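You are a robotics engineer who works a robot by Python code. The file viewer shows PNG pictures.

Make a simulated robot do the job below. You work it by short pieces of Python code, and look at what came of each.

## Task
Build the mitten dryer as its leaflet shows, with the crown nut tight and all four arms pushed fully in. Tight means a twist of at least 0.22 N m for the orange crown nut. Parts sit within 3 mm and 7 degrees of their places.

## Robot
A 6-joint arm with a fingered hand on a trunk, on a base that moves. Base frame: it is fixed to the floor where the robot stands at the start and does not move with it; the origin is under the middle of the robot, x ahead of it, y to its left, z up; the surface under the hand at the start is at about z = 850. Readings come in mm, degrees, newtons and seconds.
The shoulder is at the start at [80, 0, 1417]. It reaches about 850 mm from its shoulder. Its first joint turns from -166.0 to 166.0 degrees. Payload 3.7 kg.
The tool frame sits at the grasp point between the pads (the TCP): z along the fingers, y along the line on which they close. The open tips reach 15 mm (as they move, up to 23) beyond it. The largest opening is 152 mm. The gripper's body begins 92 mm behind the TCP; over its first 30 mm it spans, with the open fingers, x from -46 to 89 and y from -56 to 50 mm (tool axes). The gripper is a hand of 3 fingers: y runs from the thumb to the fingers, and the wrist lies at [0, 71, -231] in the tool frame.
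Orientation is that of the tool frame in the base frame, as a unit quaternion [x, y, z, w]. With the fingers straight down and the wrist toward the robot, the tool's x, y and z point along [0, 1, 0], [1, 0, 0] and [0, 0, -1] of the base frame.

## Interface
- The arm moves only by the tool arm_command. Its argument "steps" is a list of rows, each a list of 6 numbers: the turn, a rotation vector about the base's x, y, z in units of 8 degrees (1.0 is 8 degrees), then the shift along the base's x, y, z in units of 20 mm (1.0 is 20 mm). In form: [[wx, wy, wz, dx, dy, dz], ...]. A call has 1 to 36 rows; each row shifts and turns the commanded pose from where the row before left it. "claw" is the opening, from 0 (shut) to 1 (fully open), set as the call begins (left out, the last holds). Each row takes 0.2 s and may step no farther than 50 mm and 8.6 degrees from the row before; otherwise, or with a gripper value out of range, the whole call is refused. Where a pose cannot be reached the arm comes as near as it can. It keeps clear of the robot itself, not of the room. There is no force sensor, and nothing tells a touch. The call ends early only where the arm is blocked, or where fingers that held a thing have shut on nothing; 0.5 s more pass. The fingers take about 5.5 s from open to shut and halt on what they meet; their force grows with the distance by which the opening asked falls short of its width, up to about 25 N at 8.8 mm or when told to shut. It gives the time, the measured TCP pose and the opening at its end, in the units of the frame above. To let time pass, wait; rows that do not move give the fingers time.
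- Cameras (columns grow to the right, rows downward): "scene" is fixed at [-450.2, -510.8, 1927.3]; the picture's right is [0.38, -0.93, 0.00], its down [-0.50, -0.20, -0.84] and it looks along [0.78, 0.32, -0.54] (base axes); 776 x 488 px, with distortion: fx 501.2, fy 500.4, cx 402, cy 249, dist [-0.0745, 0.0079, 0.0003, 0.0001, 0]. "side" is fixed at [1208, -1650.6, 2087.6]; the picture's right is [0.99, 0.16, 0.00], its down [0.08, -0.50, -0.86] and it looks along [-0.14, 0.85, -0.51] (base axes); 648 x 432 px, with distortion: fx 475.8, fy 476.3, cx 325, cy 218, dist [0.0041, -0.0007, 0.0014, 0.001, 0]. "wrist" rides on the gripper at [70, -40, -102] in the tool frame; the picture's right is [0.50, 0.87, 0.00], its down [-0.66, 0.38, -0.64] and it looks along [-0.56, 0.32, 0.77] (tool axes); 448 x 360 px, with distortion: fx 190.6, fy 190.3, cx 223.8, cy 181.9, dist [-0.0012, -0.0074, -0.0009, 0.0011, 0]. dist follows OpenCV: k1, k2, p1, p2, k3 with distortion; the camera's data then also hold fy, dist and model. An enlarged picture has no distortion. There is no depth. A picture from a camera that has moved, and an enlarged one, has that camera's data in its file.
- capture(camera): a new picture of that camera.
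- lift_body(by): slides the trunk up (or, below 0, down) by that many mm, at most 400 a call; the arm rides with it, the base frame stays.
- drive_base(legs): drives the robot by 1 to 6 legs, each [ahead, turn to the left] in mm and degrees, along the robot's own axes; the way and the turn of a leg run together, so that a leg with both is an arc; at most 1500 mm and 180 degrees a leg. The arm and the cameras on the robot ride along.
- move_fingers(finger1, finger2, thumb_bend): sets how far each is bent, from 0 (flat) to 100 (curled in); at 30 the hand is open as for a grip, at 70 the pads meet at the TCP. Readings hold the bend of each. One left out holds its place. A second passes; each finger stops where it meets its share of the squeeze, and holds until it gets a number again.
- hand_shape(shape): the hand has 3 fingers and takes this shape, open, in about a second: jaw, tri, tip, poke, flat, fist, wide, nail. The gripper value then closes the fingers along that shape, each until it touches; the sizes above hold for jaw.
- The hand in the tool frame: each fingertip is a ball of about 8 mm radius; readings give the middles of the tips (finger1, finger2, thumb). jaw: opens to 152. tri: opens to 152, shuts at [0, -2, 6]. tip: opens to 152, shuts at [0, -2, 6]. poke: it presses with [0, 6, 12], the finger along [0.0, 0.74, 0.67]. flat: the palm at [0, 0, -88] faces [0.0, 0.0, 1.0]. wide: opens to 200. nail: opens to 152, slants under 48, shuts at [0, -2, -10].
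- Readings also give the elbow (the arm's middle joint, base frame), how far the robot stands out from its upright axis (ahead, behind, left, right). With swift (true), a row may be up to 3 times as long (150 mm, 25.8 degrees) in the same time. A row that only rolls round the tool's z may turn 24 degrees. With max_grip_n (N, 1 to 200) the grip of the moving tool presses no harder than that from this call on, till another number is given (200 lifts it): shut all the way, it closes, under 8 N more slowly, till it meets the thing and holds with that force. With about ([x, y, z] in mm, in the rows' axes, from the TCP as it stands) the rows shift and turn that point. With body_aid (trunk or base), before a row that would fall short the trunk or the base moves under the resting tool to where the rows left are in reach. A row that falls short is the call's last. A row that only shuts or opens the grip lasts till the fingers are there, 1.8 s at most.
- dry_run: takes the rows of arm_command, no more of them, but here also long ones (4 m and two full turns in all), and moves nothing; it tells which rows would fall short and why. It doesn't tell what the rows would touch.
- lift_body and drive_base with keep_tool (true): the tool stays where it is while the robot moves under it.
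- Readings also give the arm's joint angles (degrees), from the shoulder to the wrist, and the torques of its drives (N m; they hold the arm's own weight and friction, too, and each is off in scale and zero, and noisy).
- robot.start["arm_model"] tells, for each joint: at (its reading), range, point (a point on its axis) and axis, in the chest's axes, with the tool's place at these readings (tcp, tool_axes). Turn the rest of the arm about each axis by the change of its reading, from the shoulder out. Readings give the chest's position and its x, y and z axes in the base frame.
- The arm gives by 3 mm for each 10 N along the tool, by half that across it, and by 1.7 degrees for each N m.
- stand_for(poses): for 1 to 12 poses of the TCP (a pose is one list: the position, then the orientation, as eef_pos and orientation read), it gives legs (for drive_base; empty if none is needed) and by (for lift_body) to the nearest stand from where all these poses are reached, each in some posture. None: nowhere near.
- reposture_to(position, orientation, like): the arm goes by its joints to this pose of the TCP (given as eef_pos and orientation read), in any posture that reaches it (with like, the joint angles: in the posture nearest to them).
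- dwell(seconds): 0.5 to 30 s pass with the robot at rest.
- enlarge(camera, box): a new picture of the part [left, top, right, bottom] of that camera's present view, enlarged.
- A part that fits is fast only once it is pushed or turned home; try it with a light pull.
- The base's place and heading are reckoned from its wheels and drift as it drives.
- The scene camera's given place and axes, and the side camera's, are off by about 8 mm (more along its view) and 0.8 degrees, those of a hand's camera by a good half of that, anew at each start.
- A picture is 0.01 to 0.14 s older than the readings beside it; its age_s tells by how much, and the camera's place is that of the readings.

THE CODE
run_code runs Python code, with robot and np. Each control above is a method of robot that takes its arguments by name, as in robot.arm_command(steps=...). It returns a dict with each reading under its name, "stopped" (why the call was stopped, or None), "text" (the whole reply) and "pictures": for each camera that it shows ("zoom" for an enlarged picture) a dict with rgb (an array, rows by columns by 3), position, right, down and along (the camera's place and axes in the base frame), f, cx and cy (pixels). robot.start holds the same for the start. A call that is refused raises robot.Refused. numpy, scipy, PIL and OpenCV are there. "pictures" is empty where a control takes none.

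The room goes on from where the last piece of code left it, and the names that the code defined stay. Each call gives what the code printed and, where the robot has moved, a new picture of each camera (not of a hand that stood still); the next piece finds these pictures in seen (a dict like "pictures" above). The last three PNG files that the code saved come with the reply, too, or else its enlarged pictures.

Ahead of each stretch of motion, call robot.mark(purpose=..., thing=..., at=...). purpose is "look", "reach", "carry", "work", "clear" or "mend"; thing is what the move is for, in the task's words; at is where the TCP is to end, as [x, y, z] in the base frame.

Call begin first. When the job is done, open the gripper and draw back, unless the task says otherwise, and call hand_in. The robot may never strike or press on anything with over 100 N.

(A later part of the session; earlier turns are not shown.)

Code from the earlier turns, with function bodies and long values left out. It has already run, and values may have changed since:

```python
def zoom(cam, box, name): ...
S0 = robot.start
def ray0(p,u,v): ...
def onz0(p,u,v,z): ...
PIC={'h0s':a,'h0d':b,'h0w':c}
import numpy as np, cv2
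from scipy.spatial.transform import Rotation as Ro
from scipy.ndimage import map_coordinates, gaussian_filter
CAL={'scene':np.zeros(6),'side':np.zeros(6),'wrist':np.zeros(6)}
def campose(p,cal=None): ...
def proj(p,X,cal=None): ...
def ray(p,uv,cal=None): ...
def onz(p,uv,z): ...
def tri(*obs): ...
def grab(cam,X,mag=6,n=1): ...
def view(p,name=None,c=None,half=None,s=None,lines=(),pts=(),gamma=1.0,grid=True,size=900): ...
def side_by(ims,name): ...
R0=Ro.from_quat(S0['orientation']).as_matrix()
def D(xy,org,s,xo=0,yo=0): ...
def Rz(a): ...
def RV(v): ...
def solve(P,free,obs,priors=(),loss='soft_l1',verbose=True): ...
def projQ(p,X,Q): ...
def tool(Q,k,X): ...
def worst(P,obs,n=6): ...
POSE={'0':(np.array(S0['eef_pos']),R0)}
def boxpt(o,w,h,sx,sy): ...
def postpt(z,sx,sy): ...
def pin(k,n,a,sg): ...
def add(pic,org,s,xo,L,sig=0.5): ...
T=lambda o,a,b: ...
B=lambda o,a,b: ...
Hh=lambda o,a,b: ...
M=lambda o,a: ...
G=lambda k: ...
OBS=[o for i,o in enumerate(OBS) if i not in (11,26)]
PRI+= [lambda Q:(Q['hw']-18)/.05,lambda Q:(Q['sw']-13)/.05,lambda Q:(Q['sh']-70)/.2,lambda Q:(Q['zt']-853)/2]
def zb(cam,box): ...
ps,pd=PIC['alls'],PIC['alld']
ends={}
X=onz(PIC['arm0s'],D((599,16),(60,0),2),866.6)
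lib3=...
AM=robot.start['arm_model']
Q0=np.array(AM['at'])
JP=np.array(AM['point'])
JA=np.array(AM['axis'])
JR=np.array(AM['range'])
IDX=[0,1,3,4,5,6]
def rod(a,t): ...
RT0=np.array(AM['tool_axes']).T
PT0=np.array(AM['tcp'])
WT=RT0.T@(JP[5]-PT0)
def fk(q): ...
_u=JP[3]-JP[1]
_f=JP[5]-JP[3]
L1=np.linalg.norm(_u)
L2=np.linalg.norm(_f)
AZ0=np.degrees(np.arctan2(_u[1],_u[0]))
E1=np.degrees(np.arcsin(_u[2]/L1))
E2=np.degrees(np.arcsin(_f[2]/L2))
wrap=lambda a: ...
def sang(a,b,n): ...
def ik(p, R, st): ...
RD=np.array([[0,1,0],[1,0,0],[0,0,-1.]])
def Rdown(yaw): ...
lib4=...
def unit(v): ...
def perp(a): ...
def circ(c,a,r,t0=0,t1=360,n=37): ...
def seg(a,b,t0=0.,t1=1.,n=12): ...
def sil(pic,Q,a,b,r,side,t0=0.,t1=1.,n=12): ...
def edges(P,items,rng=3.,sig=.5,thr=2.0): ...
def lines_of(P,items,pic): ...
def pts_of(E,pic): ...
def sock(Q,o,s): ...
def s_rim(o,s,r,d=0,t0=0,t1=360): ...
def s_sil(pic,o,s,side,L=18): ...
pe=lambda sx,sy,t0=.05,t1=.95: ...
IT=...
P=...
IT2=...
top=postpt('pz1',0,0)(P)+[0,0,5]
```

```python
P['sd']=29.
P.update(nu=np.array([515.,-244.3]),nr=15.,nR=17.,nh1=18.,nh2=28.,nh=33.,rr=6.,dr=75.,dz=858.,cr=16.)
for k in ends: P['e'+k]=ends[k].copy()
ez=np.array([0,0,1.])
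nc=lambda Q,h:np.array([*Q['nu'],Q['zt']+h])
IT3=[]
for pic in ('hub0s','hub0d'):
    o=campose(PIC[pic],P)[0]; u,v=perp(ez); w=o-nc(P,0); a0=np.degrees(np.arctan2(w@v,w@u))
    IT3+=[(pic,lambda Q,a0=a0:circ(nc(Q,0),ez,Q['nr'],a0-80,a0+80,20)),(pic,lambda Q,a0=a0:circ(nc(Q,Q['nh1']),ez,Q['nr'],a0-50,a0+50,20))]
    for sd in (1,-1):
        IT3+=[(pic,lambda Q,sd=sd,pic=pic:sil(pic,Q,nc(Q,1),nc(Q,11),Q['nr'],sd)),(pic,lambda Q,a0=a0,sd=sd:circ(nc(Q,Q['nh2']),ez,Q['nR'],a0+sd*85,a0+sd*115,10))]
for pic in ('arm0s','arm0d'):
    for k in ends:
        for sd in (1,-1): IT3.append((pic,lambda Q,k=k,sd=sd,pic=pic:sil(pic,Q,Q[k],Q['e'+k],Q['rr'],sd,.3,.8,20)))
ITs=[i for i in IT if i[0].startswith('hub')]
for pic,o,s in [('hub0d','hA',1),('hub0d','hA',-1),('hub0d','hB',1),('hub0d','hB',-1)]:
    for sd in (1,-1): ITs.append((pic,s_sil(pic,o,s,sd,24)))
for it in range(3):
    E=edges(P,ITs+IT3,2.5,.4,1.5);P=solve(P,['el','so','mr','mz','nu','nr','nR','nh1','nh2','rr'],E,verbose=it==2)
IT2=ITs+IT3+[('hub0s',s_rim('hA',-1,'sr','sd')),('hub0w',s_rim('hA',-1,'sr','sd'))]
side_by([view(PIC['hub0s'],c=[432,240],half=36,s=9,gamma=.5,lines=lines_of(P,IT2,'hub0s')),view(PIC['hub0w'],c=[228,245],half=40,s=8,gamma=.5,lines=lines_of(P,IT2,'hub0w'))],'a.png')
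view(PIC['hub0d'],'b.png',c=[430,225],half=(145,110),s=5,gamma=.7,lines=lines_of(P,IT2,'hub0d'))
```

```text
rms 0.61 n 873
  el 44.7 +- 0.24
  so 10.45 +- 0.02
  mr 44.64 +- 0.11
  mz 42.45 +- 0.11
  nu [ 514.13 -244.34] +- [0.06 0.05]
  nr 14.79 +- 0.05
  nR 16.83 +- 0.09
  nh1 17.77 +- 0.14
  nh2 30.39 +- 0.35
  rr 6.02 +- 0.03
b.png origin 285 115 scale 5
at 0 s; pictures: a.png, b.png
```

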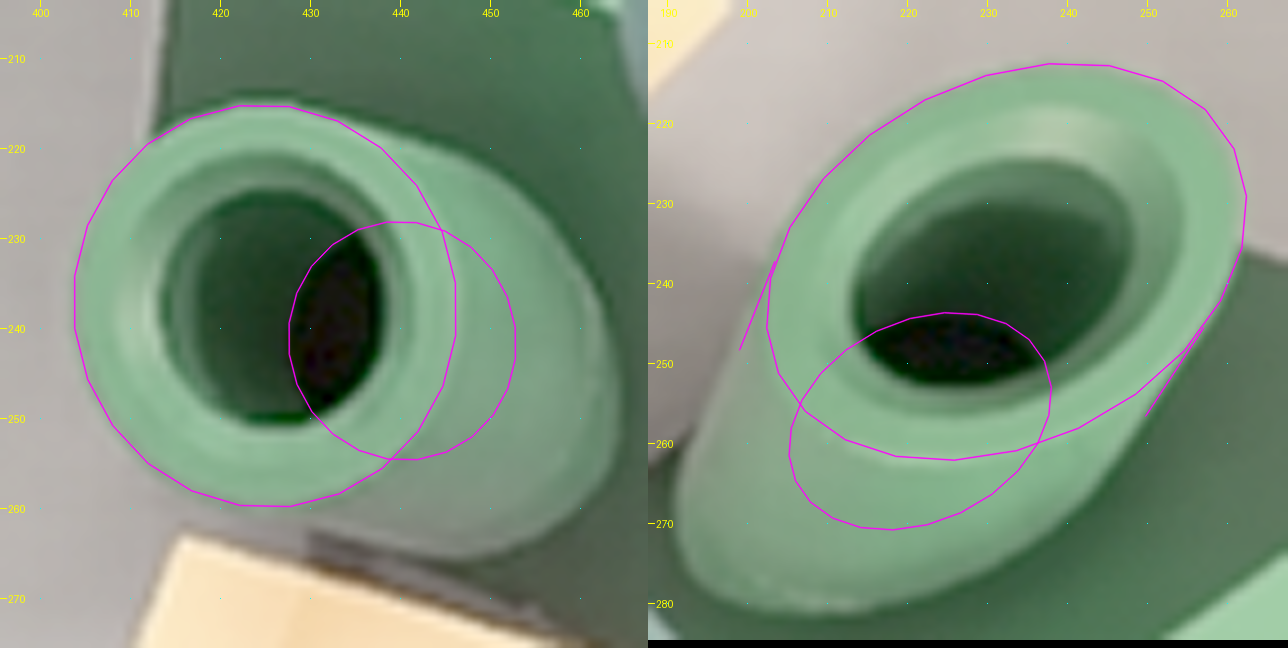

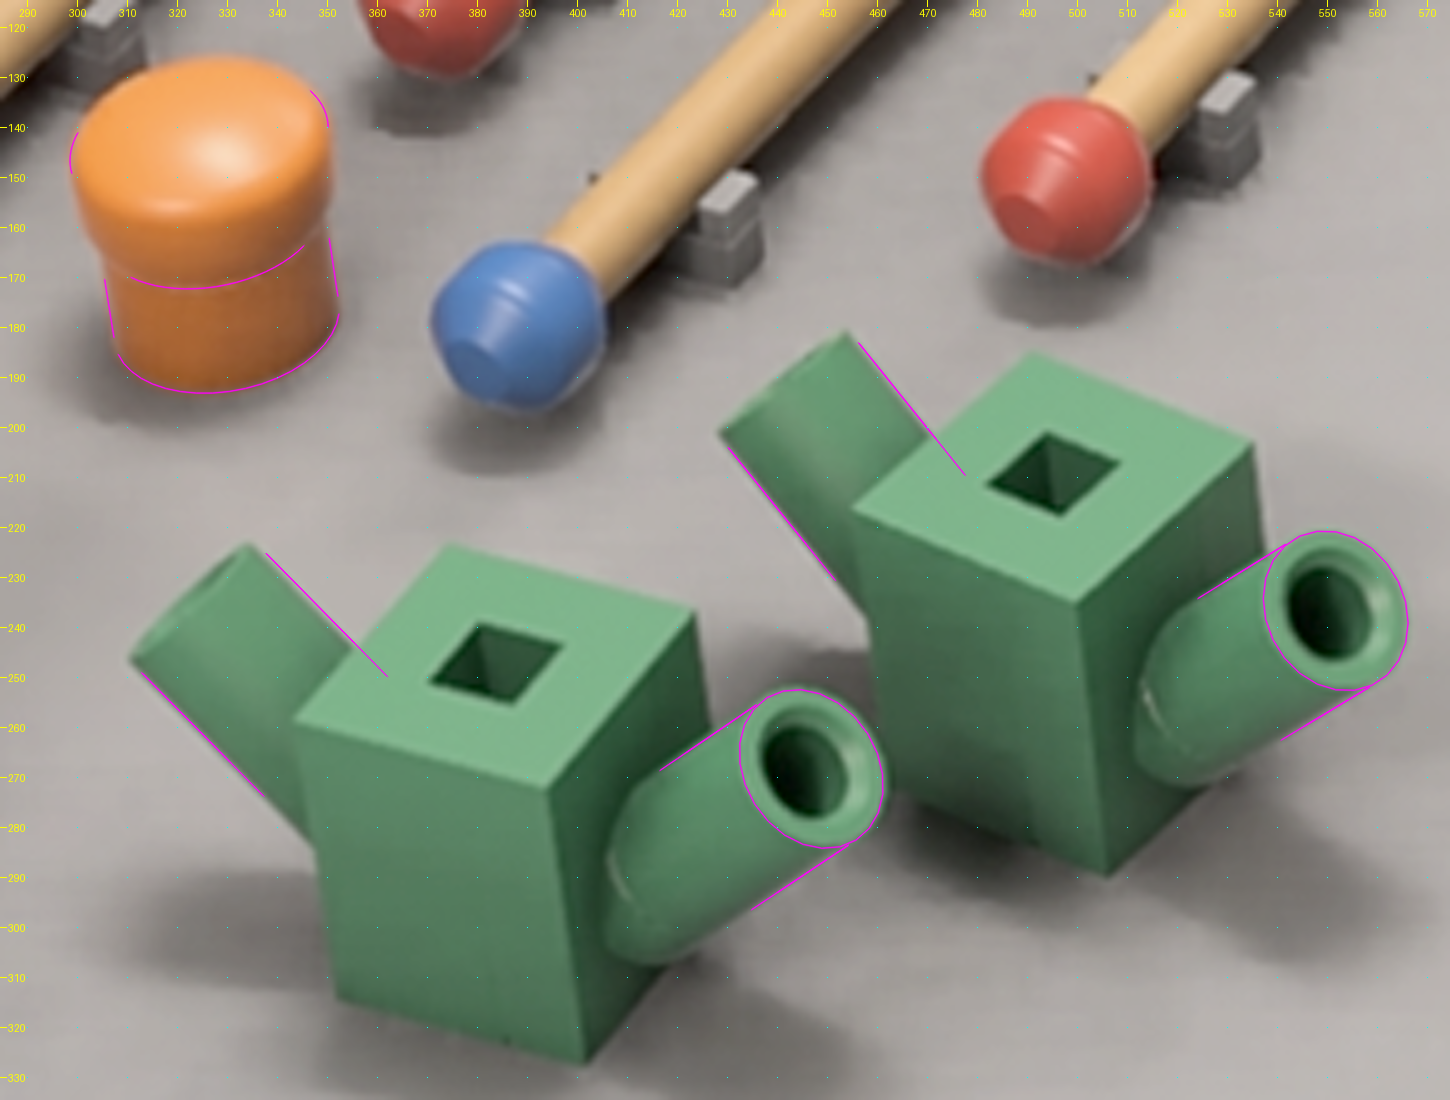

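```python
P['el']=45.
lib5=r'''
def finger_pts(r,ang):
    # rough chain: base, middle joint, last joint, tip for tip radius r
    b=np.array([41.,-97.]);f=(84-r)/76;fl=12+6*f;L=[57.7,34.7,20.8]
    ch=np.cumsum([[0,0]]+[[l*np.sin(np.radians(-fl*i)),l*np.cos(np.radians(-fl*i))] for i,l in enumerate(L)],0)
    d=np.linalg.norm(ch[-1]);a=np.arcsin((r-b[0])/d)-np.arctan2(ch[-1,0],ch[-1,1]);c,s=np.cos(a),np.sin(a)
    ch=b+np.stack([ch[:,0]*c+ch[:,1]*s,-ch[:,0]*s+ch[:,1]*c],1);e=np.array([np.cos(np.radians(ang)),np.sin(np.radians(ang))])
    return np.c_[ch[:,:1]*e,ch[:,1]]
def caps(a,b,r,step=6):
    n=max(2,int(np.linalg.norm(np.subtract(a,b))/step)+1);return np.c_[seg(a,b,0,1,n),np.full(n,r)]
def hand_sph(rs,fingers=True,body=True):
    S=[]
    if body:
        S+=[[[28*np.cos(a),28*np.sin(a),-110,23] for a in np.radians(np.arange(0,360,30))],[[0,0,-110,22],[0,0,-135,42]],caps([0,0,-146],[0,45,-200],36),caps([0,45,-200],WT,48),[[72,-41.5,-110,22]],caps([35,-20,-125],[72,-41,-112],12)]
    if fingers:
        for r,a in zip(rs,(30,150,270)):
            c=finger_pts(r,a);S+=[caps(c[0],c[1],12.5),caps(c[1],c[2],11.5),caps(c[2],c[3],9.5,4)]
    return np.vstack(S)
def place(S,p,R): return np.c_[p+S[:,:3]@R.T,S[:,3]]
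def gap(A,B): return (np.linalg.norm(A[:,None,:3]-B[None,:,:3],axis=-1)-A[:,None,3]-B[None,:,3]).min()
def arm_sph(p,R,st):
    s=ik(p,R,st)
    if not s: return -99,None,None
    m,q,e=max(s,key=lambda x:x[0]);w=p+R@WT;sh=st[:3]+Rz(st[3])@JP[1]
    return m,q,np.vstack([caps(e-[0,0,20],w,45,20),caps(e,sh,62,30)])
'''
open('lib5.py','w').write(lib5);exec(lib5)
print(finger_pts(84,0),finger_pts(8,0),finger_pts(45,0))
NT=np.array([.969,-.247,0]);TT=np.array([.247,.969,0])
def dryer(po,z0,lowyaw,rods=()):
    c=lambda z:np.array([po[0],po[1],z]);S=[caps(c(860),c(z0),18),caps(c(z0+10),c(z0+36),27),caps(c(z0+46),c(z0+116),18.5),caps(c(z0+126),c(z0+152),27),caps(c(z0+162),c(z0+186),19)]
    for lv,yw in ((0,lowyaw),(0,lowyaw+180),(1,lowyaw+90),(1,lowyaw+270)):
        m,a=mouth(po,z0,lv,yw);S.append(caps(m-30*a,m-5*a,11))
    for lv,yw,L in rods:
        m,a=mouth(po,z0,lv,yw);S+=[caps(m,m+(L-28)*a,6),[[*(m+(L-28)*a),11.5]]]
    return np.vstack(S)
def mouth(po,z0,lv,yw): return np.array([po[0],po[1],z0+116*lv+P['mz']])+Rz(yw)@[P['mr'],0,0],Rz(yw)@unit([1,0,1])
def rod_R(a,psi,rho):
    # psi: direction of the rod's plain end in the tool's xy plane; rho: roll about the rod
    z=unit(-ez+a*(a@ez));z=rod(a,rho)@z;return np.stack([a,np.cross(z,a),z],1)@Rz(180-psi)
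HS=hand_sph([20,20,20])
def rod_opts(st,lv,yw,L,psi):
    m,a=mouth(P['po'],P['pz0'],lv,yw);low=yw if lv==0 else yw+90
    ob=dryer(P['po'],P['pz0'],low,[(lv,yw+180,L),(1-lv,yw+90,325-L),(1-lv,yw+270,325-L)]);g=L-58-28;out=[]
    for rho in range(-120,121,15):
        R=rod_R(a,psi,rho);mm=99;gg=99
        for d in (0,45):
            p=m+a*(g+d)-R[:,2]*10;mg,q,A=arm_sph(p,R,st)
            if mg<0: mm=-1;break
            Hs=np.vstack([place(HS,p,R),A]);mm=min(mm,mg);gg=min(gg,gap(Hs,ob),(Hs[:,2]-Hs[:,3]).min()-870)
        if mm>5 and gg>10: out.append(rho)
    return out
for n,t,z in [(180,-330,1417),(180,-330,1300),(180,-400,1350),(120,-350,1350)]:
    sh=NT*n+TT*t;st=np.array([sh[0]-80*.969,sh[1]+80*.247,z,-14.3]);print('stand',n,t,z,st)
    for lv,L in ((0,190),(0,135),(1,135),(1,190)):
        for yw in (-7,83,173,263):
            print('  ',lv,L,yw,{psi:rod_opts(st,lv,yw,L,psi) for psi in (180,120)})
```

```text
[[ 41.     0.   -97.  ]
 [ 70.45   0.   -47.38]
 [ 81.58   0.   -14.51]
 [ 84.     0.     6.14]] [[ 41.     0.   -97.  ]
 [ 35.55   0.   -39.56]
 [ 21.76   0.    -7.72]
 [  8.     0.     7.88]] [[ 41.     0.   -97.  ]
 [ 53.17   0.   -40.6 ]
 [ 51.42   0.    -5.94]
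 [ 45.     0.    13.84]]
stand 180 -330 1417 [  15.39 -344.47 1417.    -14.3 ]
   0 190 -7 {180: [], 120: []}
   0 190 83 {180: [-120, -105, -90, -75], 120: [-105, -90, -75]}
   0 190 173 {180: [60, 75, 90], 120: []}
   0 190 263 {180: [60], 120: [60, 75]}
   0 135 -7 {180: [-75], 120: []}
   0 135 83 {180: [-120, -105, -90, -75], 120: [-90, -75]}
   0 135 173 {180: [75], 120: []}
   0 135 263 {180: [], 120: [75]}
   1 135 -7 {180: [-90, -75], 120: [-75, -60, -45, -30, -15]}
   1 135 83 {180: [-120, -105, -90, -75], 120: [-120, -105, -75]}
   1 135 173 {180: [15, 30, 45, 60, 75, 90, 105], 120: [90, 105, 120]}
   1 135 263 {180: [15, 30, 45, 60, 75], 120: [-15, 90]}
   1 190 -7 {180: [-75, -60, -45, -30, -15, 0], 120: [-75, -60, -45, -30, -15]}
   1 190 83 {180: [-120, -105, -90, -75], 120: [-120, -105, -90, -75, -60]}
   1 190 173 {180: [60, 75, 90, 105, 120], 120: [60, 75, 90, 105, 120]}
   1 190 263 {180: [-30, -15, 0, 15, 30, 45, 60, 75], 120: [-15, 0, 15, 30, 60, 75, 90]}
stand 180 -330 1300 [  15.39 -344.47 1300.    -14.3 ]
   0 190 -7 {180: [-75], 120: [-75]}
   0 190 83 {180: [-120, -105, -90], 120: [-105, -90, -75]}
   0 190 173 {180: [60, 75, 90], 120: [60, 75, 90]}
   0 190 263 {180: [60, 75], 120: [60, 75, 90]}
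   0 135 -7 {180: [-90, -75], 120: [-75]}
   0 135 83 {180: [-120, -105, -90, -75], 120: [-90, -75]}
   0 135 173 {180: [75], 120: [75]}
   0 135 263 {180: [75], 120: [75]}
   1 135 -7 {180: [-90, -75], 120: [-75, -60, -45, -30, -15]}
   1 135 83 {180: [-120, -105, -90], 120: [-120, -105, -75, -60]}
   1 135 173 {180: [90, 105, 120], 120: [90, 105, 120]}
   1 135 263 {180: [15, 30, 45, 60, 75, 90], 120: [-30, -15, 90, 105]}
   1 190 -7 {180: [-90, -75, -60, -45, -30], 120: [-90, -75, -60, -45, -30, -15]}
   1 190 83 {180: [-120, -105, -90], 120: [-120, -105, -90, -75, -60]}
   1 190 173 {180: [90, 105, 120], 120: [45, 60, 75, 90, 105, 120]}
   1 190 263 {180: [-30, -15, 0, 15, 30, 45, 60, 75, 90], 120: [-15, 60, 75, 90, 105]}
stand 180 -400 1350 [  -1.9 -412.3 1350.   -14.3]
   0 190 -7 {180: [-75], 120: [-75]}
   0 190 83 {180: [-120, -105, -90, -75], 120: [-105, -90, -75]}
   0 190 173 {180: [60, 75, 90], 120: []}
   0 190 263 {180: [60, 75, 90], 120: [60, 75, 90]}
   0 135 -7 {180: [-75], 120: [-75]}
   0 135 83 {180: [-120, -105, -90, -75], 120: [-90, -75]}
   0 135 173 {180: [75], 120: []}
   0 135 263 {180: [75], 120: [75]}
   1 135 -7 {180: [-90, -75], 120: [-75, -60, -45, -30, -15]}
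   1 135 83 {180: [-120, -105, -90], 120: [-120, -105, -75, -60]}
   1 135 173 {180: [60, 75, 90, 105, 120], 120: [90, 105, 120]}
   1 135 263 {180: [15, 30, 45, 60, 75, 90, 105], 120: [-30, -15, 90, 105]}
   1 190 -7 {180: [-75, -60, -45, -30], 120: [-75, -60, -45, -30]}
   1 190 83 {180: [-120, -105, -90], 120: [-120, -105, -90, -75, -60]}
   1 190 173 {180: [90, 105, 120], 120: [75, 90, 105, 120]}
   1 190 263 {180: [-30, -15, 0, 15, 30, 45, 60, 75, 90, 105], 120: [-30, -15, 0, 15, 30, 60, 75, 90, 105]}
stand 120 -350 1350 [ -47.69 -349.03 1350.    -14.3 ]
   0 190 -7 {180: [], 120: []}
   0 190 83 {180: [-120, -105, -90, -75], 120: [-105, -90, -75]}
   0 190 173 {180: [60, 75, 90], 120: []}
   0 190 263 {180: [60, 75], 120: [60, 75]}
   0 135 -7 {180: [], 120: []}
   0 135 83 {180: [-120, -105, -90, -75], 120: [-90, -75]}
   0 135 173 {180: [75], 120: []}
   0 135 263 {180: [75], 120: [75]}
   1 135 -7 {180: [-75], 120: [-75, -60, -45, -30, -15]}
   1 135 83 {180: [-120, -105, -90, -75], 120: [-120, -105, -75, -60]}
   1 135 173 {180: [45, 60, 75, 90, 105, 120], 120: [90, 105, 120]}
   1 135 263 {180: [15, 30, 45, 60, 75, 90], 120: [-15, 90]}
   1 190 -7 {180: [-60, -45, -30, -15], 120: [-60, -45, -30, -15]}
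   1 190 83 {180: [-120, -105, -90], 120: [-120, -105, -90, -75, -60]}
   1 190 173 {180: [90, 105, 120], 120: [75, 90, 105, 120]}
   1 190 263 {180: [-15, 0, 15, 30, 45, 60, 75, 90], 120: [0, 15, 30, 60, 75, 90]}
at 0 s; pictures: none, as the robot has not moved
```

```python
lib6=r'''
def sd_box(X,c,R,h):
    q=np.abs((X-c)@R)-h;return np.linalg.norm(np.maximum(q,0),axis=-1)+np.minimum(q.max(-1),0)
def sd_cyl(X,a,b,r):
    a=np.asarray(a,float);b=np.asarray(b,float);L=np.linalg.norm(b-a);u=(b-a)/L;t=(X-a)@u;d=np.linalg.norm(X-a-t[:,None]*u,axis=1)
    q=np.stack([d-r,np.abs(t-L/2)-L/2],1);return np.linalg.norm(np.maximum(q,0),axis=-1)+np.minimum(q.max(-1),0)
def sd_hub(X,b,yaw):
    b=np.asarray(b,float);R=Rz(yaw);d=sd_box(X,b+[0,0,23],R,[18,18,23])
    for s in (1,-1):
        m=b+R@[s*44.7,0,42.5];d=np.minimum(d,sd_cyl(X,m,m-R@unit([s,0,1])*38,10.5))
    return d
def tray_obs(skip=()):
    zt=P['zt'];O={}
    for k in ('hA','hB'): O[k]=lambda X,k=k:sd_hub(X,[*P[k][:2],zt],P[k][2])
    O['sp']=lambda X:sd_box(X,np.array([*P['sp'][:2],zt+35]),Rz(P['sp'][2]),[13,13,35])
    O['nu']=lambda X:sd_cyl(X,[*P['nu'],zt],[*P['nu'],zt+35],17)
    for k in ('b1','r1','b2','r2'): O[k]=lambda X,k=k:np.minimum(sd_cyl(X,P[k],P['e'+k],6),np.linalg.norm(X-P[k],axis=1)-11)
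    O['top']=lambda X:X[:,2]-zt
    O['post']=lambda X:np.minimum(np.minimum(sd_cyl(X,[*P['po'][:2],850],[*P['po'][:2],P['pz2']],8),sd_cyl(X,[*P['po'][:2],850],[*P['po'][:2],P['pz0']],17)),sd_cyl(X,[*P['po'][:2],850],[*P['po'][:2],864],85))
    O['leaf']=lambda X:sd_box(X,np.array([903,-222,983.]),Rz(-14.3)@RV([0,29.5,0]),[2,212,153])
    return {k:v for k,v in O.items() if k not in skip}
def clear(S,O):
    d={k:float((f(S[:,:3])-S[:,3]).min()) for k,f in O.items()};k=min(d,key=d.get);return round(d[k],1),k
def tipz(r): return finger_pts(r,0)[-1,2]
def box_grasp(b,yaw,tilt,side,odd,h=28,w=18,rp=13,xo=0):
    # side=+1: the pair on the box's +y face. odd: index of the single finger
    Rg=Rz(yaw)@RV([0,-tilt,0])@Rdown(90*side);ro=2*w+16-rp/2
    c=np.array([0,rp/2-8-w,(tipz(rp)+tipz(ro))/2]);p=np.asarray(b,float)+Rz(yaw)@[xo,0,h]-Rg@c
    rs=np.full(3,float(rp));rs[odd]=ro
    return p,Rg@Rz(270-(30,150,270)[odd]),rs
'''
open('lib6.py','w').write(lib6);exec(lib6)
ST1=np.array([4.3,-388,1330,-14.3])
for hub in ('hA','hB'):
  for side in (1,-1):
    for odd in (2,1,0):
      for tilt in (35,42):
        p,R,rs=box_grasp([*P[hub][:2],P['zt']],P[hub][2],tilt,side,odd,h=30);ro=rs+8;ro[odd]-=3.5
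        c1=clear(place(hand_sph(ro),p,R),tray_obs([hub]))
        m0=[round(arm_sph(p,R,s)[0]) for s in (np.array([0,0,1300,0.]),ST1)];out=[]
        for yw in (-7,-97,83):
            p2,R2,_=box_grasp([*P['po'][:2],P['pz0']],yw,tilt,side,odd,h=30)
            out.append((round(arm_sph(p2,R2,ST1)[0]),round(arm_sph(p2+[0,0,200],R2,ST1)[0])))
        print(hub,side,odd,tilt,c1,m0,out,clear(place(hand_sph(rs),p2,R2),tray_obs(['top'])))
```

```text
hA 1 2 35 (2.9, 'sp') [48, 14] [(37, 4), (-99, -26), (21, -3)] (8.5, 'post')
hA 1 2 42 (0.9, 'sp') [54, 18] [(40, 9), (-99, -24), (26, -2)] (8.5, 'post')
hA 1 1 35 (6.4, 'hB') [8, 6] [(-13, -38), (18, -9), (-99, -11)] (8.5, 'post')
hA 1 1 42 (8.1, 'hB') [10, 12] [(-8, -35), (21, -8), (-99, -99)] (8.5, 'post')
hA 1 0 35 (6.4, 'hB') [54, 3] [(43, 23), (42, 12), (-99, -99)] (-5.4, 'post')
hA 1 0 42 (8.1, 'hB') [57, -2] [(47, 29), (44, 14), (-99, -99)] (5.6, 'post')
hA -1 2 35 (-3.6, 'sp') [23, 39] [(6, -9), (20, 11), (-99, -99)] (-5.5, 'post')
hA -1 2 42 (-11.5, 'sp') [24, 43] [(9, -5), (19, 16), (-99, -99)] (5.5, 'post')
hA -1 1 35 (-3.6, 'sp') [3, 49] [(5, 3), (8, 2), (-99, -99)] (8.5, 'post')
hA -1 1 42 (-11.5, 'sp') [13, 50] [(14, 3), (8, 5), (-99, -99)] (8.5, 'post')
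hA -1 0 35 (-3.6, 'sp') [21, -6] [(4, -24), (-12, -39), (23, 8)] (8.5, 'post')
hA -1 0 42 (-11.5, 'sp') [24, 0] [(9, -22), (-9, -37), (-99, 11)] (8.5, 'post')
hB 1 2 35 (0.2, 'hA') [42, 15] [(37, 4), (-99, -26), (21, -3)] (8.5, 'post')
hB 1 2 42 (-2.0, 'hA') [47, 17] [(40, 9), (-99, -24), (26, -2)] (8.5, 'post')
hB 1 1 35 (0.2, 'hA') [19, 20] [(-13, -38), (18, -9), (-99, -11)] (8.5, 'post')
hB 1 1 42 (-2.0, 'hA') [19, 24] [(-8, -35), (21, -8), (-99, -99)] (8.5, 'post')
hB 1 0 35 (0.2, 'hA') [59, 18] [(43, 23), (42, 12), (-99, -99)] (-5.4, 'post')
hB 1 0 42 (-2.0, 'hA') [70, 24] [(47, 29), (44, 14), (-99, -99)] (5.6, 'post')
hB -1 2 35 (-3.1, 'hA') [34, 51] [(6, -9), (20, 11), (-99, -99)] (-5.5, 'post')
hB -1 2 42 (-3.8, 'hA') [36, 57] [(9, -5), (19, 16), (-99, -99)] (5.5, 'post')
hB -1 1 35 (-3.1, 'hA') [30, 46] [(5, 3), (8, 2), (-99, -99)] (8.5, 'post')
hB -1 1 42 (-3.8, 'hA') [37, 47] [(14, 3), (8, 5), (-99, -99)] (8.5, 'post')
hB -1 0 35 (-3.1, 'hA') [23, 2] [(4, -24), (-12, -39), (23, 8)] (8.5, 'post')
hB -1 0 42 (-3.8, 'hA') [23, 5] [(9, -22), (-9, -37), (-99, 11)] (8.5, 'post')
at 0 s; pictures: none, as the robot has not moved
```

```python
lib5=lib5.replace("[[72,-41.5,-110,22]],caps([35,-20,-125],[72,-41,-112],12)","[[78,-45,-113,17]],caps([35,-20,-128],[76,-44,-116],8)")
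open('lib5.py','w').write(lib5);exec(lib5)
def sph_lines(pic,S):
    o,_=campose(PIC[pic]);return [circ(s[:3],s[:3]-o,s[3],n=19) for s in S]
S=place(hand_sph([84]*3),*POSE['0'])
PIC['big0s']=zb('scene',[400,260,600,430])
side_by([view(PIC['big0s'],s=2,c=[420,243],half=(230,243),lines=sph_lines('big0s',S[::2])+sph_lines('big0s',place(np.array([[78,-45,-113,17]]),*POSE['0']))),view(PIC['h0d'],s=2,c=[320,218],half=(180,218),lines=sph_lines('h0d',S[::2]))],'a.png')
for tilt in (26,30,34):
  for h in (28,31):
    p,R,rs=box_grasp([*P['hA'][:2],P['zt']],P['hA'][2],tilt,1,2,h=h);ro=rs+8;ro[2]-=3.5
    p2,R2,_=box_grasp([*P['po'][:2],P['pz0']],-7,tilt,1,2,h=h)
    print(tilt,h,clear(place(hand_sph(ro),p,R),tray_obs(['hA'])),clear(place(hand_sph(ro),p,R),tray_obs(['hA','hB'])),clear(place(hand_sph(rs,False),p2,R2),tray_obs()))
p,R,rs=box_grasp([*P['hA'][:2],P['zt']],P['hA'][2],31,1,2,h=30);p2,R2,_=box_grasp([*P['po'][:2],P['pz0']],-7,31,1,2,h=30)
for st in ([0,0,1417,0],[0,0,1350,0],[0,0,1300,0],[4,-388,1417,-14],[4,-388,1380,-14],[10,-360,1417,-14],[10,-360,1380,-14]):
    st=np.array(st,float);print(st)
    for a,b in ((p,R),(p+[0,0,100],R),(p2,R2),(p2+[0,0,190],R2)): print('   ',arm_sph(a,b,st)[:2])
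```

```text
26 28 (3.4, 'hB') (10.7, 'top') (1.0, 'post')
26 31 (4.2, 'hB') (13.7, 'top') (1.0, 'post')
30 28 (4.7, 'hB') (9.6, 'top') (9.2, 'post')
30 31 (5.2, 'hB') (12.6, 'top') (9.2, 'post')
34 28 (6.0, 'hB') (8.5, 'top') (17.2, 'post')
34 31 (6.3, 'hB') (11.5, 'top') (17.2, 'post')
[   0.    0. 1417.    0.]
    (np.float64(46.160304185421886), array([ 30.36,  34.82,   0.  ,  48.16, -39.53, -48.85, -80.01]))
    (np.float64(47.30892547015344), array([ 30.36,  33.56,   0.  ,  72.37, -31.2 , -67.69, -95.58]))
    (-99, None)
    (-99, None)
[   0.    0. 1350.    0.]
    (np.float64(53.00680580354969), array([ 30.36,  32.99,   0.  ,  66.23, -32.88, -61.99, -91.64]))
    (np.float64(36.67986061142179), array([  30.36,   36.69,    0.  ,   81.54,  -29.3 ,  -78.32, -102.04]))
    (-99, None)
    (-99, None)
[   0.    0. 1300.    0.]
    (np.float64(44.502320956885114), array([ 30.36,  34.13,   0.  ,  75.08, -30.56, -70.5 , -97.37]))
    (np.float64(29.471129185655357), array([  30.36,   40.4 ,    0.  ,   86.07,  -28.73,  -85.53, -106.08]))
    (-99, None)
    (-99, None)
[   4. -388. 1417.  -14.]
    (np.float64(23.888896881805636), array([-35.86,  26.2 ,   0.  ,  63.57, -48.93, -91.11, -45.64]))
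    (np.float64(10.18900938372083), array([ -35.86,   27.12,    0.  ,   83.85,  -51.23, -104.81,  -62.02]))
    (np.float64(48.670951363337494), array([ 14.34,  16.32,   0.  ,  89.36, -29.79, -66.33, -97.55]))
    (np.float64(16.24651714611116), array([  14.34,   30.48,    0.  ,  111.85,  -27.41,  -98.75, -115.01]))
[   4. -388. 1380.  -14.]
    (np.float64(18.397479827687363), array([-35.86,  25.71,   0.  ,  72.44, -49.36, -96.6 , -51.99]))
    (np.float64(5.898140920903472), array([ -35.86,   28.99,    0.  ,   88.95,  -52.91, -109.1 ,  -67.77]))
    (np.float64(42.07630884351342), array([  14.34,   17.61,    0.  ,   95.62,  -28.42,  -72.92, -101.46]))
    (np.float64(10.6191773851955), array([  14.34,   35.12,    0.  ,  113.56,  -28.02, -104.38, -118.03]))
[  10. -360. 1417.  -14.]
    (np.float64(24.893127151931253), array([-32.68,  23.  ,   0.  ,  68.88, -48.92, -90.11, -49.32]))
    (np.float64(11.332487381319737), array([ -32.68,   24.52,    0.  ,   88.28,  -50.88, -103.67,  -65.4 ]))
    (np.float64(51.1807360082263), array([  18.28,   17.86,    0.  ,   87.04,  -27.37,  -63.82, -100.82]))
    (np.float64(18.372494633469017), array([  18.28,   31.56,    0.  ,  109.59,  -24.54,  -96.63, -116.71]))
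[  10. -360. 1380.  -14.]
    (np.float64(19.53673737224929), array([-32.68,  22.8 ,   0.  ,  77.26, -49.22, -95.46, -55.5 ]))
    (np.float64(6.96819866370879), array([ -32.68,   26.55,    0.  ,   93.28,  -52.45, -108.03,  -71.13]))
    (np.float64(44.4545697662885), array([  18.28,   19.08,    0.  ,   93.35,  -25.95,  -70.55, -104.48]))
    (np.float64(12.715936689492708), array([  18.28,   36.09,    0.  ,  111.29,  -24.98, -102.28, -119.35]))
at 0 s; pictures: a.png
```

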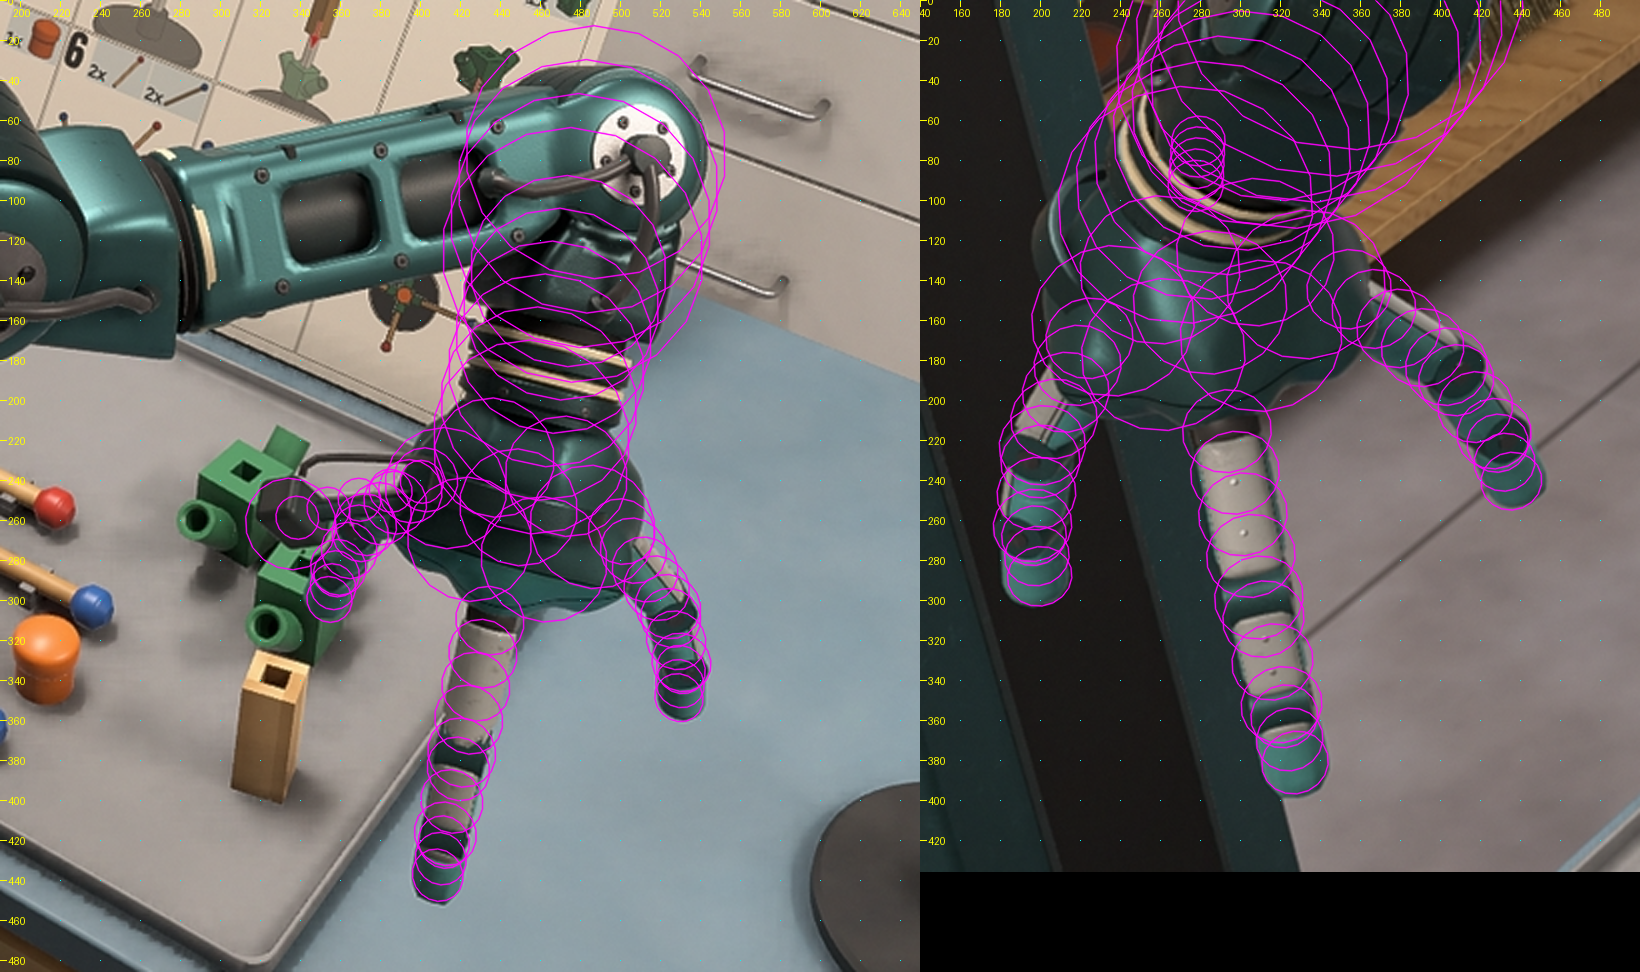

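```python
lib7=r'''
from scipy.spatial.transform import Slerp
from scipy.ndimage import gaussian_filter1d
def rotv(R): return np.degrees(Ro.from_matrix(R).as_rotvec())
def path(wps,v=40.,w=7.5,blend=0.6,start=None,ease=True):
    # wps: (p,R[,v]) ; smooth rows through them
    p0,R0_=start or CMD;ps=[p0];Rs=[R0_];T=[0.]
    for wp in wps:
        p,R=np.asarray(wp[0],float),wp[1];vv=wp[2] if len(wp)>2 else v
        T.append(T[-1]+max(np.linalg.norm(p-ps[-1])/vv,np.linalg.norm(rotv(R@Rs[-1].T))/w,1e-3));ps.append(p);Rs.append(R)
    T=np.array(T);ps=np.array(ps);pad=2*blend if ease else 0
    t=np.arange(-3,T[-1]+3,.02);tc=np.clip(t,0,T[-1]);X=np.stack([np.interp(tc,T,ps[:,i]) for i in range(3)],1)
    Qt=Slerp(T,Ro.from_matrix(np.array(Rs)))(tc).as_quat()
    for i in range(1,len(Qt)):
        if Qt[i]@Qt[i-1]<0: Qt[i]*=-1
    X=gaussian_filter1d(X,blend/.02,axis=0,mode='nearest');Qt=gaussian_filter1d(Qt,blend/.02,axis=0,mode='nearest')
    n=max(1,int(np.ceil(T[-1]+2*pad*.7)));tt=np.linspace(-pad*.7,T[-1]+pad*.7,n+1)[1:];idx=np.searchsorted(t,tt)
    out=[(X[i],Ro.from_quat(Qt[i]).as_matrix()) for i in idx];out[-1]=(ps[-1],Rs[-1]);return out
def rows_of(pl,start=None):
    p0,R0_=start or CMD;rows=[]
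    for p,R in pl: rows.append([float(x) for x in [*(rotv(R@R0_.T)/8),*((p-p0)/20)]]);p0,R0_=p,R
    return rows
def stand(): return np.array([*LAST['chest position'],LAST['robot x, y, heading'][2]])
def check(pl,S,O,st=None,show=True,start=None):
    st=stand() if st is None else st;out=[];pp,Rp=start or CMD;qp=None
    for p,R in pl:
        m,q,A=arm_sph(p,R,st);c=min(clear(place(S,pp+(p-pp)*f,RV(rotv(R@Rp.T)*f)@Rp),O) for f in (.33,.66,1));ca=clear(A,O) if A is not None else None
        dq=0 if qp is None or q is None else np.abs(q-qp).max();out.append((m,c,ca,dq));pp,Rp,qp=p,R,q
        if show: print(p.round(0),'margin %.0f'%m,None if q is None else q[IDX].round(0),c,ca)
    print('rows',len(pl),'min margin %.0f'%min(o[0] for o in out),'hand',min(o[1] for o in out),'arm',min([o[2] for o in out if o[2]]),'max dq %.0f'%max(o[3] for o in out))
def pose_of(r): return np.array(r['eef_pos']),Ro.from_quat(r['orientation']).as_matrix()
def rep(r):
    global LAST
    LAST=r;p,R=pose_of(r);LOG.append((CMD,{k:v for k,v in r.items() if k!='pictures'}))
    print('t',r['time_s'],'stopped',r['stopped'],'| pos',p,'err',p-CMD[0],'rot err',rotv(R@CMD[1].T),'| w',r['width'],'bend',r['bend'],'tips',np.array(r['fingertips']).tolist(),'\n   q',r['joint angles'],'tau',r['joint torques'],'chest',r['chest position'],r['robot x, y, heading'])
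    extra=[l for l in r['text'].split('\n') if l.split(':')[0] not in r]
    if extra: print('   ',extra)
    return r
def run(pl,hold=0,**kw):
    global CMD
    r=robot.arm_command(steps=rows_of(pl)+[[0.]*6]*hold,**kw)
    if pl: CMD=pl[-1]
    return rep(r)
def mark(purpose,thing,p): robot.mark(purpose=purpose,thing=thing,at=[round(float(x),1) for x in p])
def shot(name,cam,X,mag=6,n=3,pose=None):
    PIC[name]=grab(cam,X,mag,n);PIC[name]['pose']=pose;return PIC[name]
'''
open('lib7.py','w').write(lib7);exec(lib7)
LAST=S0;LOG=[];CMD=(np.array([372.7,-469.1,1071.0]),RD.copy())
gA=box_grasp([*P['hA'][:2],P['zt']],P['hA'][2],32,1,2,h=30);p,R,rs=gA;print(p,rs)
pre=p-R[:,2]*45+[0,0,25]
pl=path([(pre,R)],v=30,w=7)
check(pl,hand_sph([65]*3),tray_obs())
check(path([(p,R)],v=10,start=(pre,R)),hand_sph([21,21,50.5]),tray_obs(['hA']),start=(pre,R))
print(robot.dry_run(steps=rows_of(pl))['text'])
```

```text
[ 595.7  -334.65  892.47] [13.  13.  45.5]
[ 378. -465. 1068.] margin -3 [  52.   64.   33.  -36. -118.  -64.] (146.7, 'sp') (289.2, 'post')
[ 391. -456. 1060.] margin -3 [  50.   59.   43.  -37. -118.  -69.] (132.9, 'sp') (299.3, 'post')
[ 408. -445. 1051.] margin -1 [  47.   54.   52.  -38. -116.  -73.] (117.4, 'sp') (306.7, 'sp')
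[ 424. -433. 1041.] margin 1 [  45.   50.   59.  -39. -114.  -77.] (102.7, 'sp') (294.3, 'sp')
[ 440. -422. 1032.] margin 5 [  43.   46.   64.  -39. -110.  -79.] (88.2, 'sp') (284.3, 'sp')
[ 456. -411. 1023.] margin 9 [  41.   43.   68.  -38. -106.  -81.] (74.1, 'sp') (274.0, 'top')
[ 473. -399. 1013.] margin 13 [  39.   40.   71.  -37. -102.  -83.] (61.0, 'sp') (260.6, 'top')
[ 489. -388. 1004.] margin 19 [ 38.  37.  74. -37. -96. -85.] (50.5, 'sp') (248.9, 'top')
[ 505. -377.  994.] margin 24 [ 36.  35.  76. -36. -91. -87.] (43.8, 'sp') (238.8, 'top')
[ 522. -365.  985.] margin 30 [ 35.  32.  77. -35. -85. -88.] (40.8, 'sp') (230.2, 'top')
[ 538. -354.  976.] margin 37 [ 34.  31.  77. -34. -78. -90.] (40.6, 'sp') (223.2, 'top')
[ 554. -343.  966.] margin 44 [ 32.  29.  76. -33. -71. -92.] (41.6, 'sp') (217.6, 'top')
[ 567. -334.  959.] margin 50 [ 32.  28.  75. -32. -65. -93.] (37.6, 'nu') (214.1, 'top')
[ 572. -330.  956.] margin 52 [ 31.  28.  75. -31. -63. -94.] (35.1, 'nu') (211.2, 'sp')
rows 14 min margin -3 hand (35.1, 'nu') arm (211.2, 'sp') max dq 11
[ 573. -330.  953.] margin 52 [ 31.  28.  74. -32. -63. -93.] (49.7, 'sp') (208.6, 'sp')
[ 576. -331.  946.] margin 54 [ 31.  28.  71. -32. -61. -92.] (44.0, 'hB') (201.9, 'sp')
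[ 579. -331.  937.] margin 56 [ 31.  29.  69. -33. -59. -91.] (36.1, 'hB') (193.8, 'sp')
[ 582. -332.  928.] margin 58 [ 31.  29.  65. -34. -57. -89.] (28.7, 'hB') (185.6, 'sp')
[ 586. -333.  920.] margin 60 [ 31.  30.  62. -35. -55. -87.] (22.4, 'hB') (177.6, 'sp')
[ 589. -333.  911.] margin 56 [ 31.  31.  58. -36. -53. -85.] (15.2, 'hB') (169.7, 'sp')
[ 592. -334.  902.] margin 53 [ 31.  32.  55. -38. -51. -83.] (9.8, 'hB') (162.1, 'sp')
[ 595. -334.  895.] margin 49 [ 30.  33.  51. -39. -49. -81.] (6.9, 'hB') (155.9, 'sp')
[ 596. -335.  892.] margin 48 [ 30.  34.  50. -39. -48. -80.] (5.6, 'hB') (153.5, 'sp')
rows 9 min margin 48 hand (5.6, 'hB') arm (153.5, 'sp') max dq 4
would fall short: row 2, 3 (row 2: joint 5 at its end (1 is at the shoulder); short by 18.0 mm and 6.0 degrees; another posture of the arm reaches the last pose; with body_aid the robot looks for a place from which the rows are in reach)
fingertips at the last pose, as now bent (base frame): [[523.0, -277.0, 912.0], [644.0, -302.0, 989.0], [559.0, -413.0, 950.0]]
at 0 s; pictures: scene, wrist, side
```

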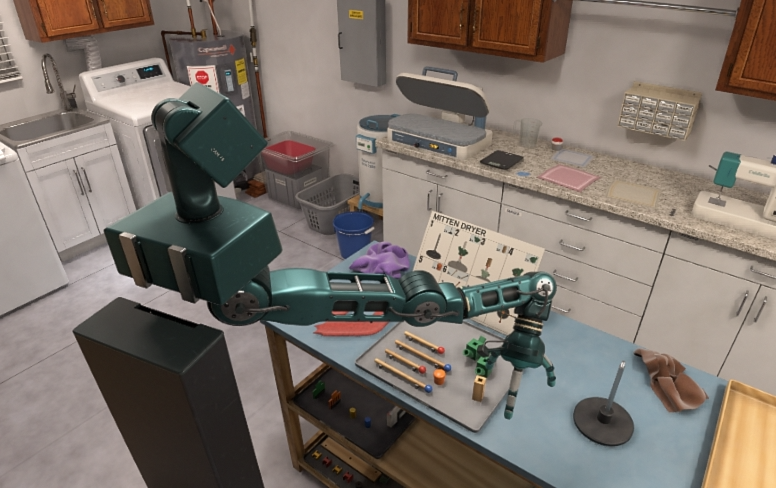

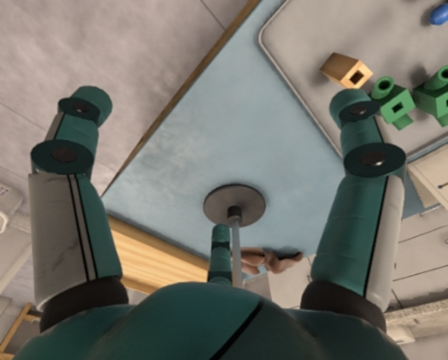

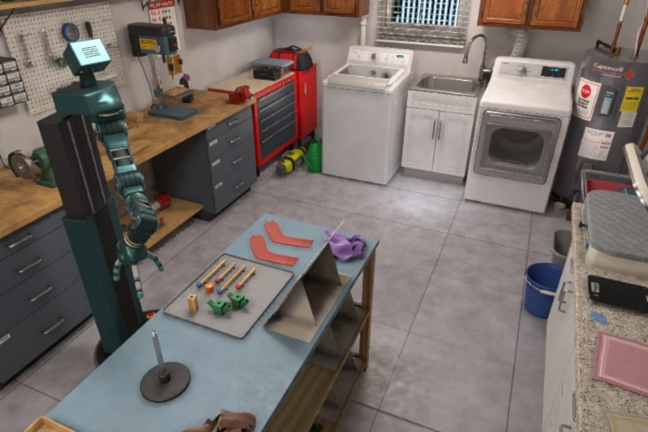

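```python
def mid(a,b,fp,fr,d=(0,0,0)): return (a[0]+(b[0]-a[0])*fp+np.array(d,float), RV(rotv(b[1]@a[1].T)*fr)@a[1])
for fp,fr,d in [(.35,.25,(0,-15,-5)),(.4,.3,(0,-20,-5)),(.45,.35,(0,-25,0))]:
    pl=path([mid(CMD,(pre,R),fp,fr,d),(pre,R)],v=28,w=7)
    check(pl,hand_sph([70]*3),tray_obs(),show=False); print([round(arm_sph(a,b,stand())[0],1) for a,b in pl])
    print(robot.dry_run(steps=rows_of(pl))['text'])
```

```text
rows 14 min margin -2 hand (30.7, 'nu') arm (211.2, 'sp') max dq 7
[np.float64(-1.6), np.float64(-0.6), np.float64(2.1), np.float64(5.4), np.float64(8.3), np.float64(11.7), np.float64(15.7), np.float64(20.4), np.float64(25.6), np.float64(31.2), np.float64(37.4), np.float64(43.8), np.float64(49.6), np.float64(51.9)]
every row is in reach
fingertips at the last pose, as now bent (base frame): [[523.0, -278.0, 911.0], [644.0, -302.0, 989.0], [559.0, -413.0, 950.0]]
rows 14 min margin -2 hand (30.7, 'nu') arm (211.2, 'sp') max dq 7
[np.float64(-1.6), np.float64(-0.4), np.float64(2.5), np.float64(6.2), np.float64(9.8), np.float64(13.1), np.float64(17.0), np.float64(21.4), np.float64(26.3), np.float64(31.8), np.float64(37.8), np.float64(44.1), np.float64(49.7), np.float64(51.9)]
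every row is in reach
fingertips at the last pose, as now bent (base frame): [[523.0, -277.0, 911.0], [645.0, -302.0, 989.0], [559.0, -413.0, 950.0]]
rows 14 min margin -2 hand (30.7, 'nu') arm (211.2, 'sp') max dq 8
[np.float64(-1.6), np.float64(-0.6), np.float64(2.2), np.float64(5.9), np.float64(10.0), np.float64(13.5), np.float64(17.3), np.float64(21.6), np.float64(26.6), np.float64(32.0), np.float64(37.8), np.float64(44.2), np.float64(49.7), np.float64(51.9)]
every row is in reach
fingertips at the last pose, as now bent (base frame): [[523.0, -277.0, 912.0], [644.0, -302.0, 989.0], [559.0, -413.0, 950.0]]
at 0 s; pictures: scene, wrist, side
```

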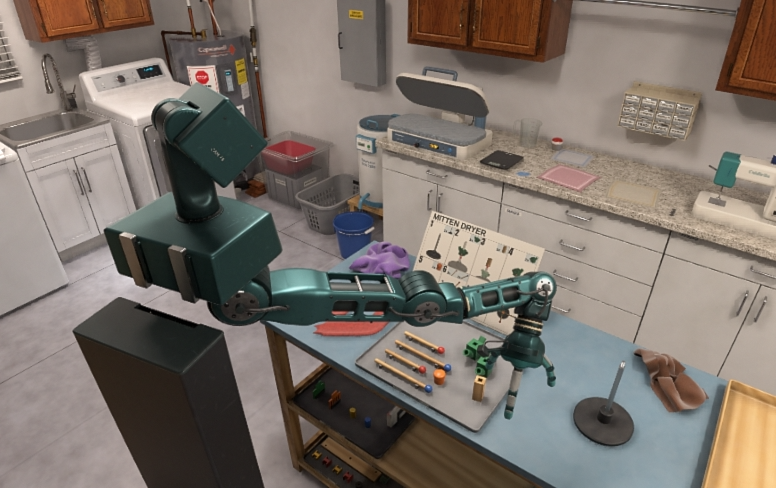

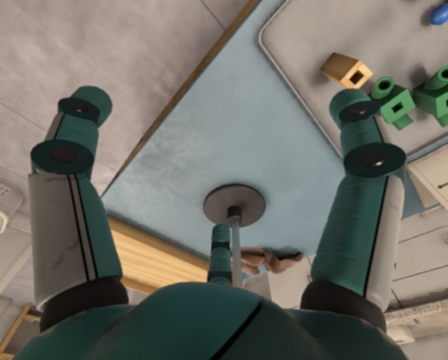

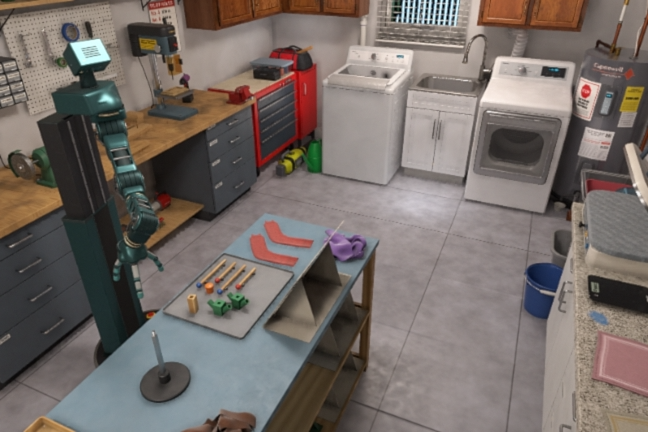

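```python
pl=path([mid(CMD,(pre,R),.35,.25,(0,-15,-5)),(pre,R)],v=28,w=7)
mark('reach','lower hub',gA[0])
r=run(pl,claw=0.565)
POSE['1']=pose_of(r)
def camrel(r=None):
    pw=robot.capture(camera='wrist')['pictures']['wrist'];p,R=pose_of(r or LAST);Rw=np.stack([pw['right'],pw['down'],pw['along']],1)
    print('cam in tool',R.T@(pw['position']-p),(R.T@Rw).round(4).tolist())
camrel()
z1 = zoom('scene',[395,200,555,340],'z1.png')
```

```text
t 3.3 stopped None | pos [ 572.6 -332.1  953.7] err [ 0.28 -2.15 -1.93] rot err [-0.03  0.27 -0.11] | w 85.7 bend [48.0, 48.0, 47.0] tips [[44.4, 24.6, 5.4], [-43.3, 24.8, 5.4], [-0.5, -52.8, 5.5]] 
   q [31.4, 27.9, 0.0, 73.7, -31.8, -62.9, -93.4] tau [-0.71, 13.42, 0.72, 3.65, -0.2, 0.64, 0.02] chest [0.9, -1.0, 1416.9] [-0.2, -2.9, 0.0]
cam in tool [  68.76  -37.82 -103.74] [[0.5008, -0.6614, -0.5583], [0.8656, 0.3835, 0.3222], [0.001, -0.6446, 0.7645]]
z1.png (487, 776, 3) {'position': array([-450.2, -510.8, 1927.3]), 'right': array([ 0.38, -0.93,  0.  ]), 'down': array([-0.5 , -0.2 , -0.84]), 'along': array([ 0.78,  0.32, -0.54]), 'f': 1727.2, 'cx': 133.9, 'cy': 170.3, 'age_s': 0.017}
at 3 s; pictures: scene, wrist, side, z1.png
```

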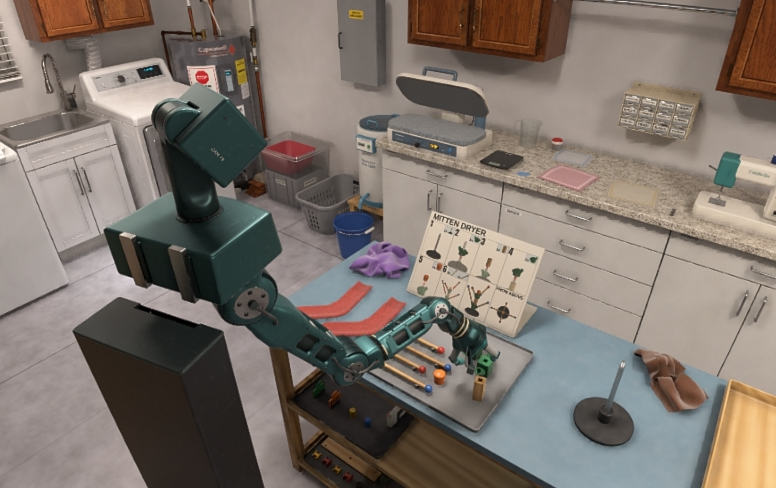

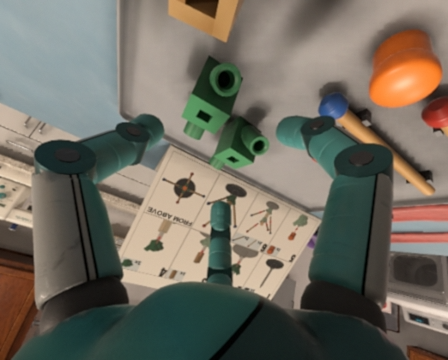

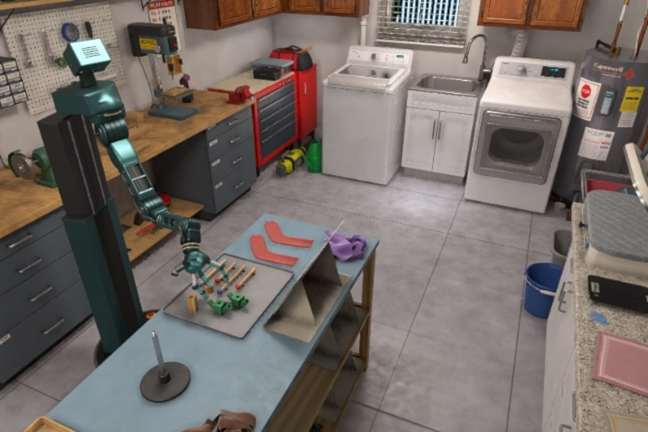

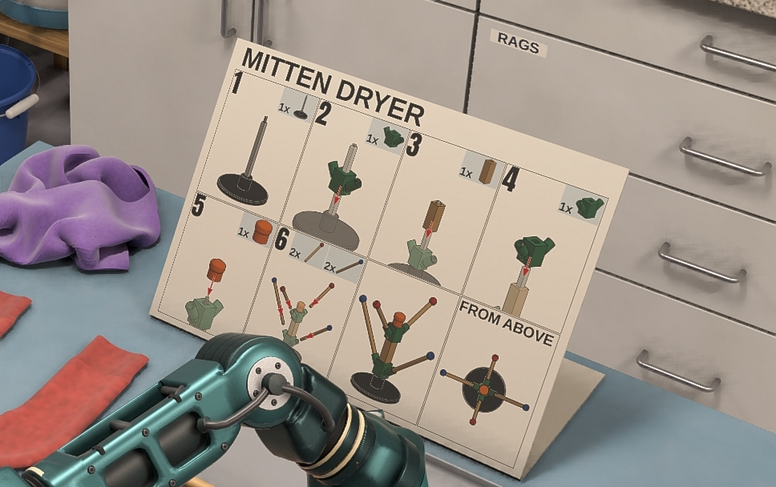

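```python
z1 = zoom('scene',[405,255,475,310],'z1.png')
z2 = zoom('scene',[455,270,535,335],'z2.png')
shot('hub1w','wrist',[*P['hA'][:2],890],2.6,3,'1');shot('sp1w','wrist',[*P['sp'][:2],920],3,2,'1');shot('nu1w','wrist',[*P['nu'],870],2.4,2,'1')
view(PIC['hub1w'],'c.png',gamma=.7,pts=[T(o,a,b)(P) for o in ('hA','hB') for a in (1,-1) for b in (1,-1)])
```

```text
z1.png (487, 776, 3) {'position': array([-450.2, -510.8, 1927.3]), 'right': array([ 0.38, -0.93,  0.  ]), 'down': array([-0.5 , -0.2 , -0.84]), 'along': array([ 0.78,  0.32, -0.54]), 'f': 4420.2, 'cx': 52.2, 'cy': -53.0, 'age_s': 0.017}
z2.png (487, 776, 3) {'position': array([-450.2, -510.8, 1927.3]), 'right': array([ 0.38, -0.93,  0.  ]), 'down': array([-0.5 , -0.2 , -0.84]), 'along': array([ 0.78,  0.32, -0.54]), 'f': 3720.6, 'cx': -306.3, 'cy': -156.3, 'age_s': 0.017}
c.png origin 0 0 scale 2
at 3 s; pictures: z1.png, z2.png, c.png
```

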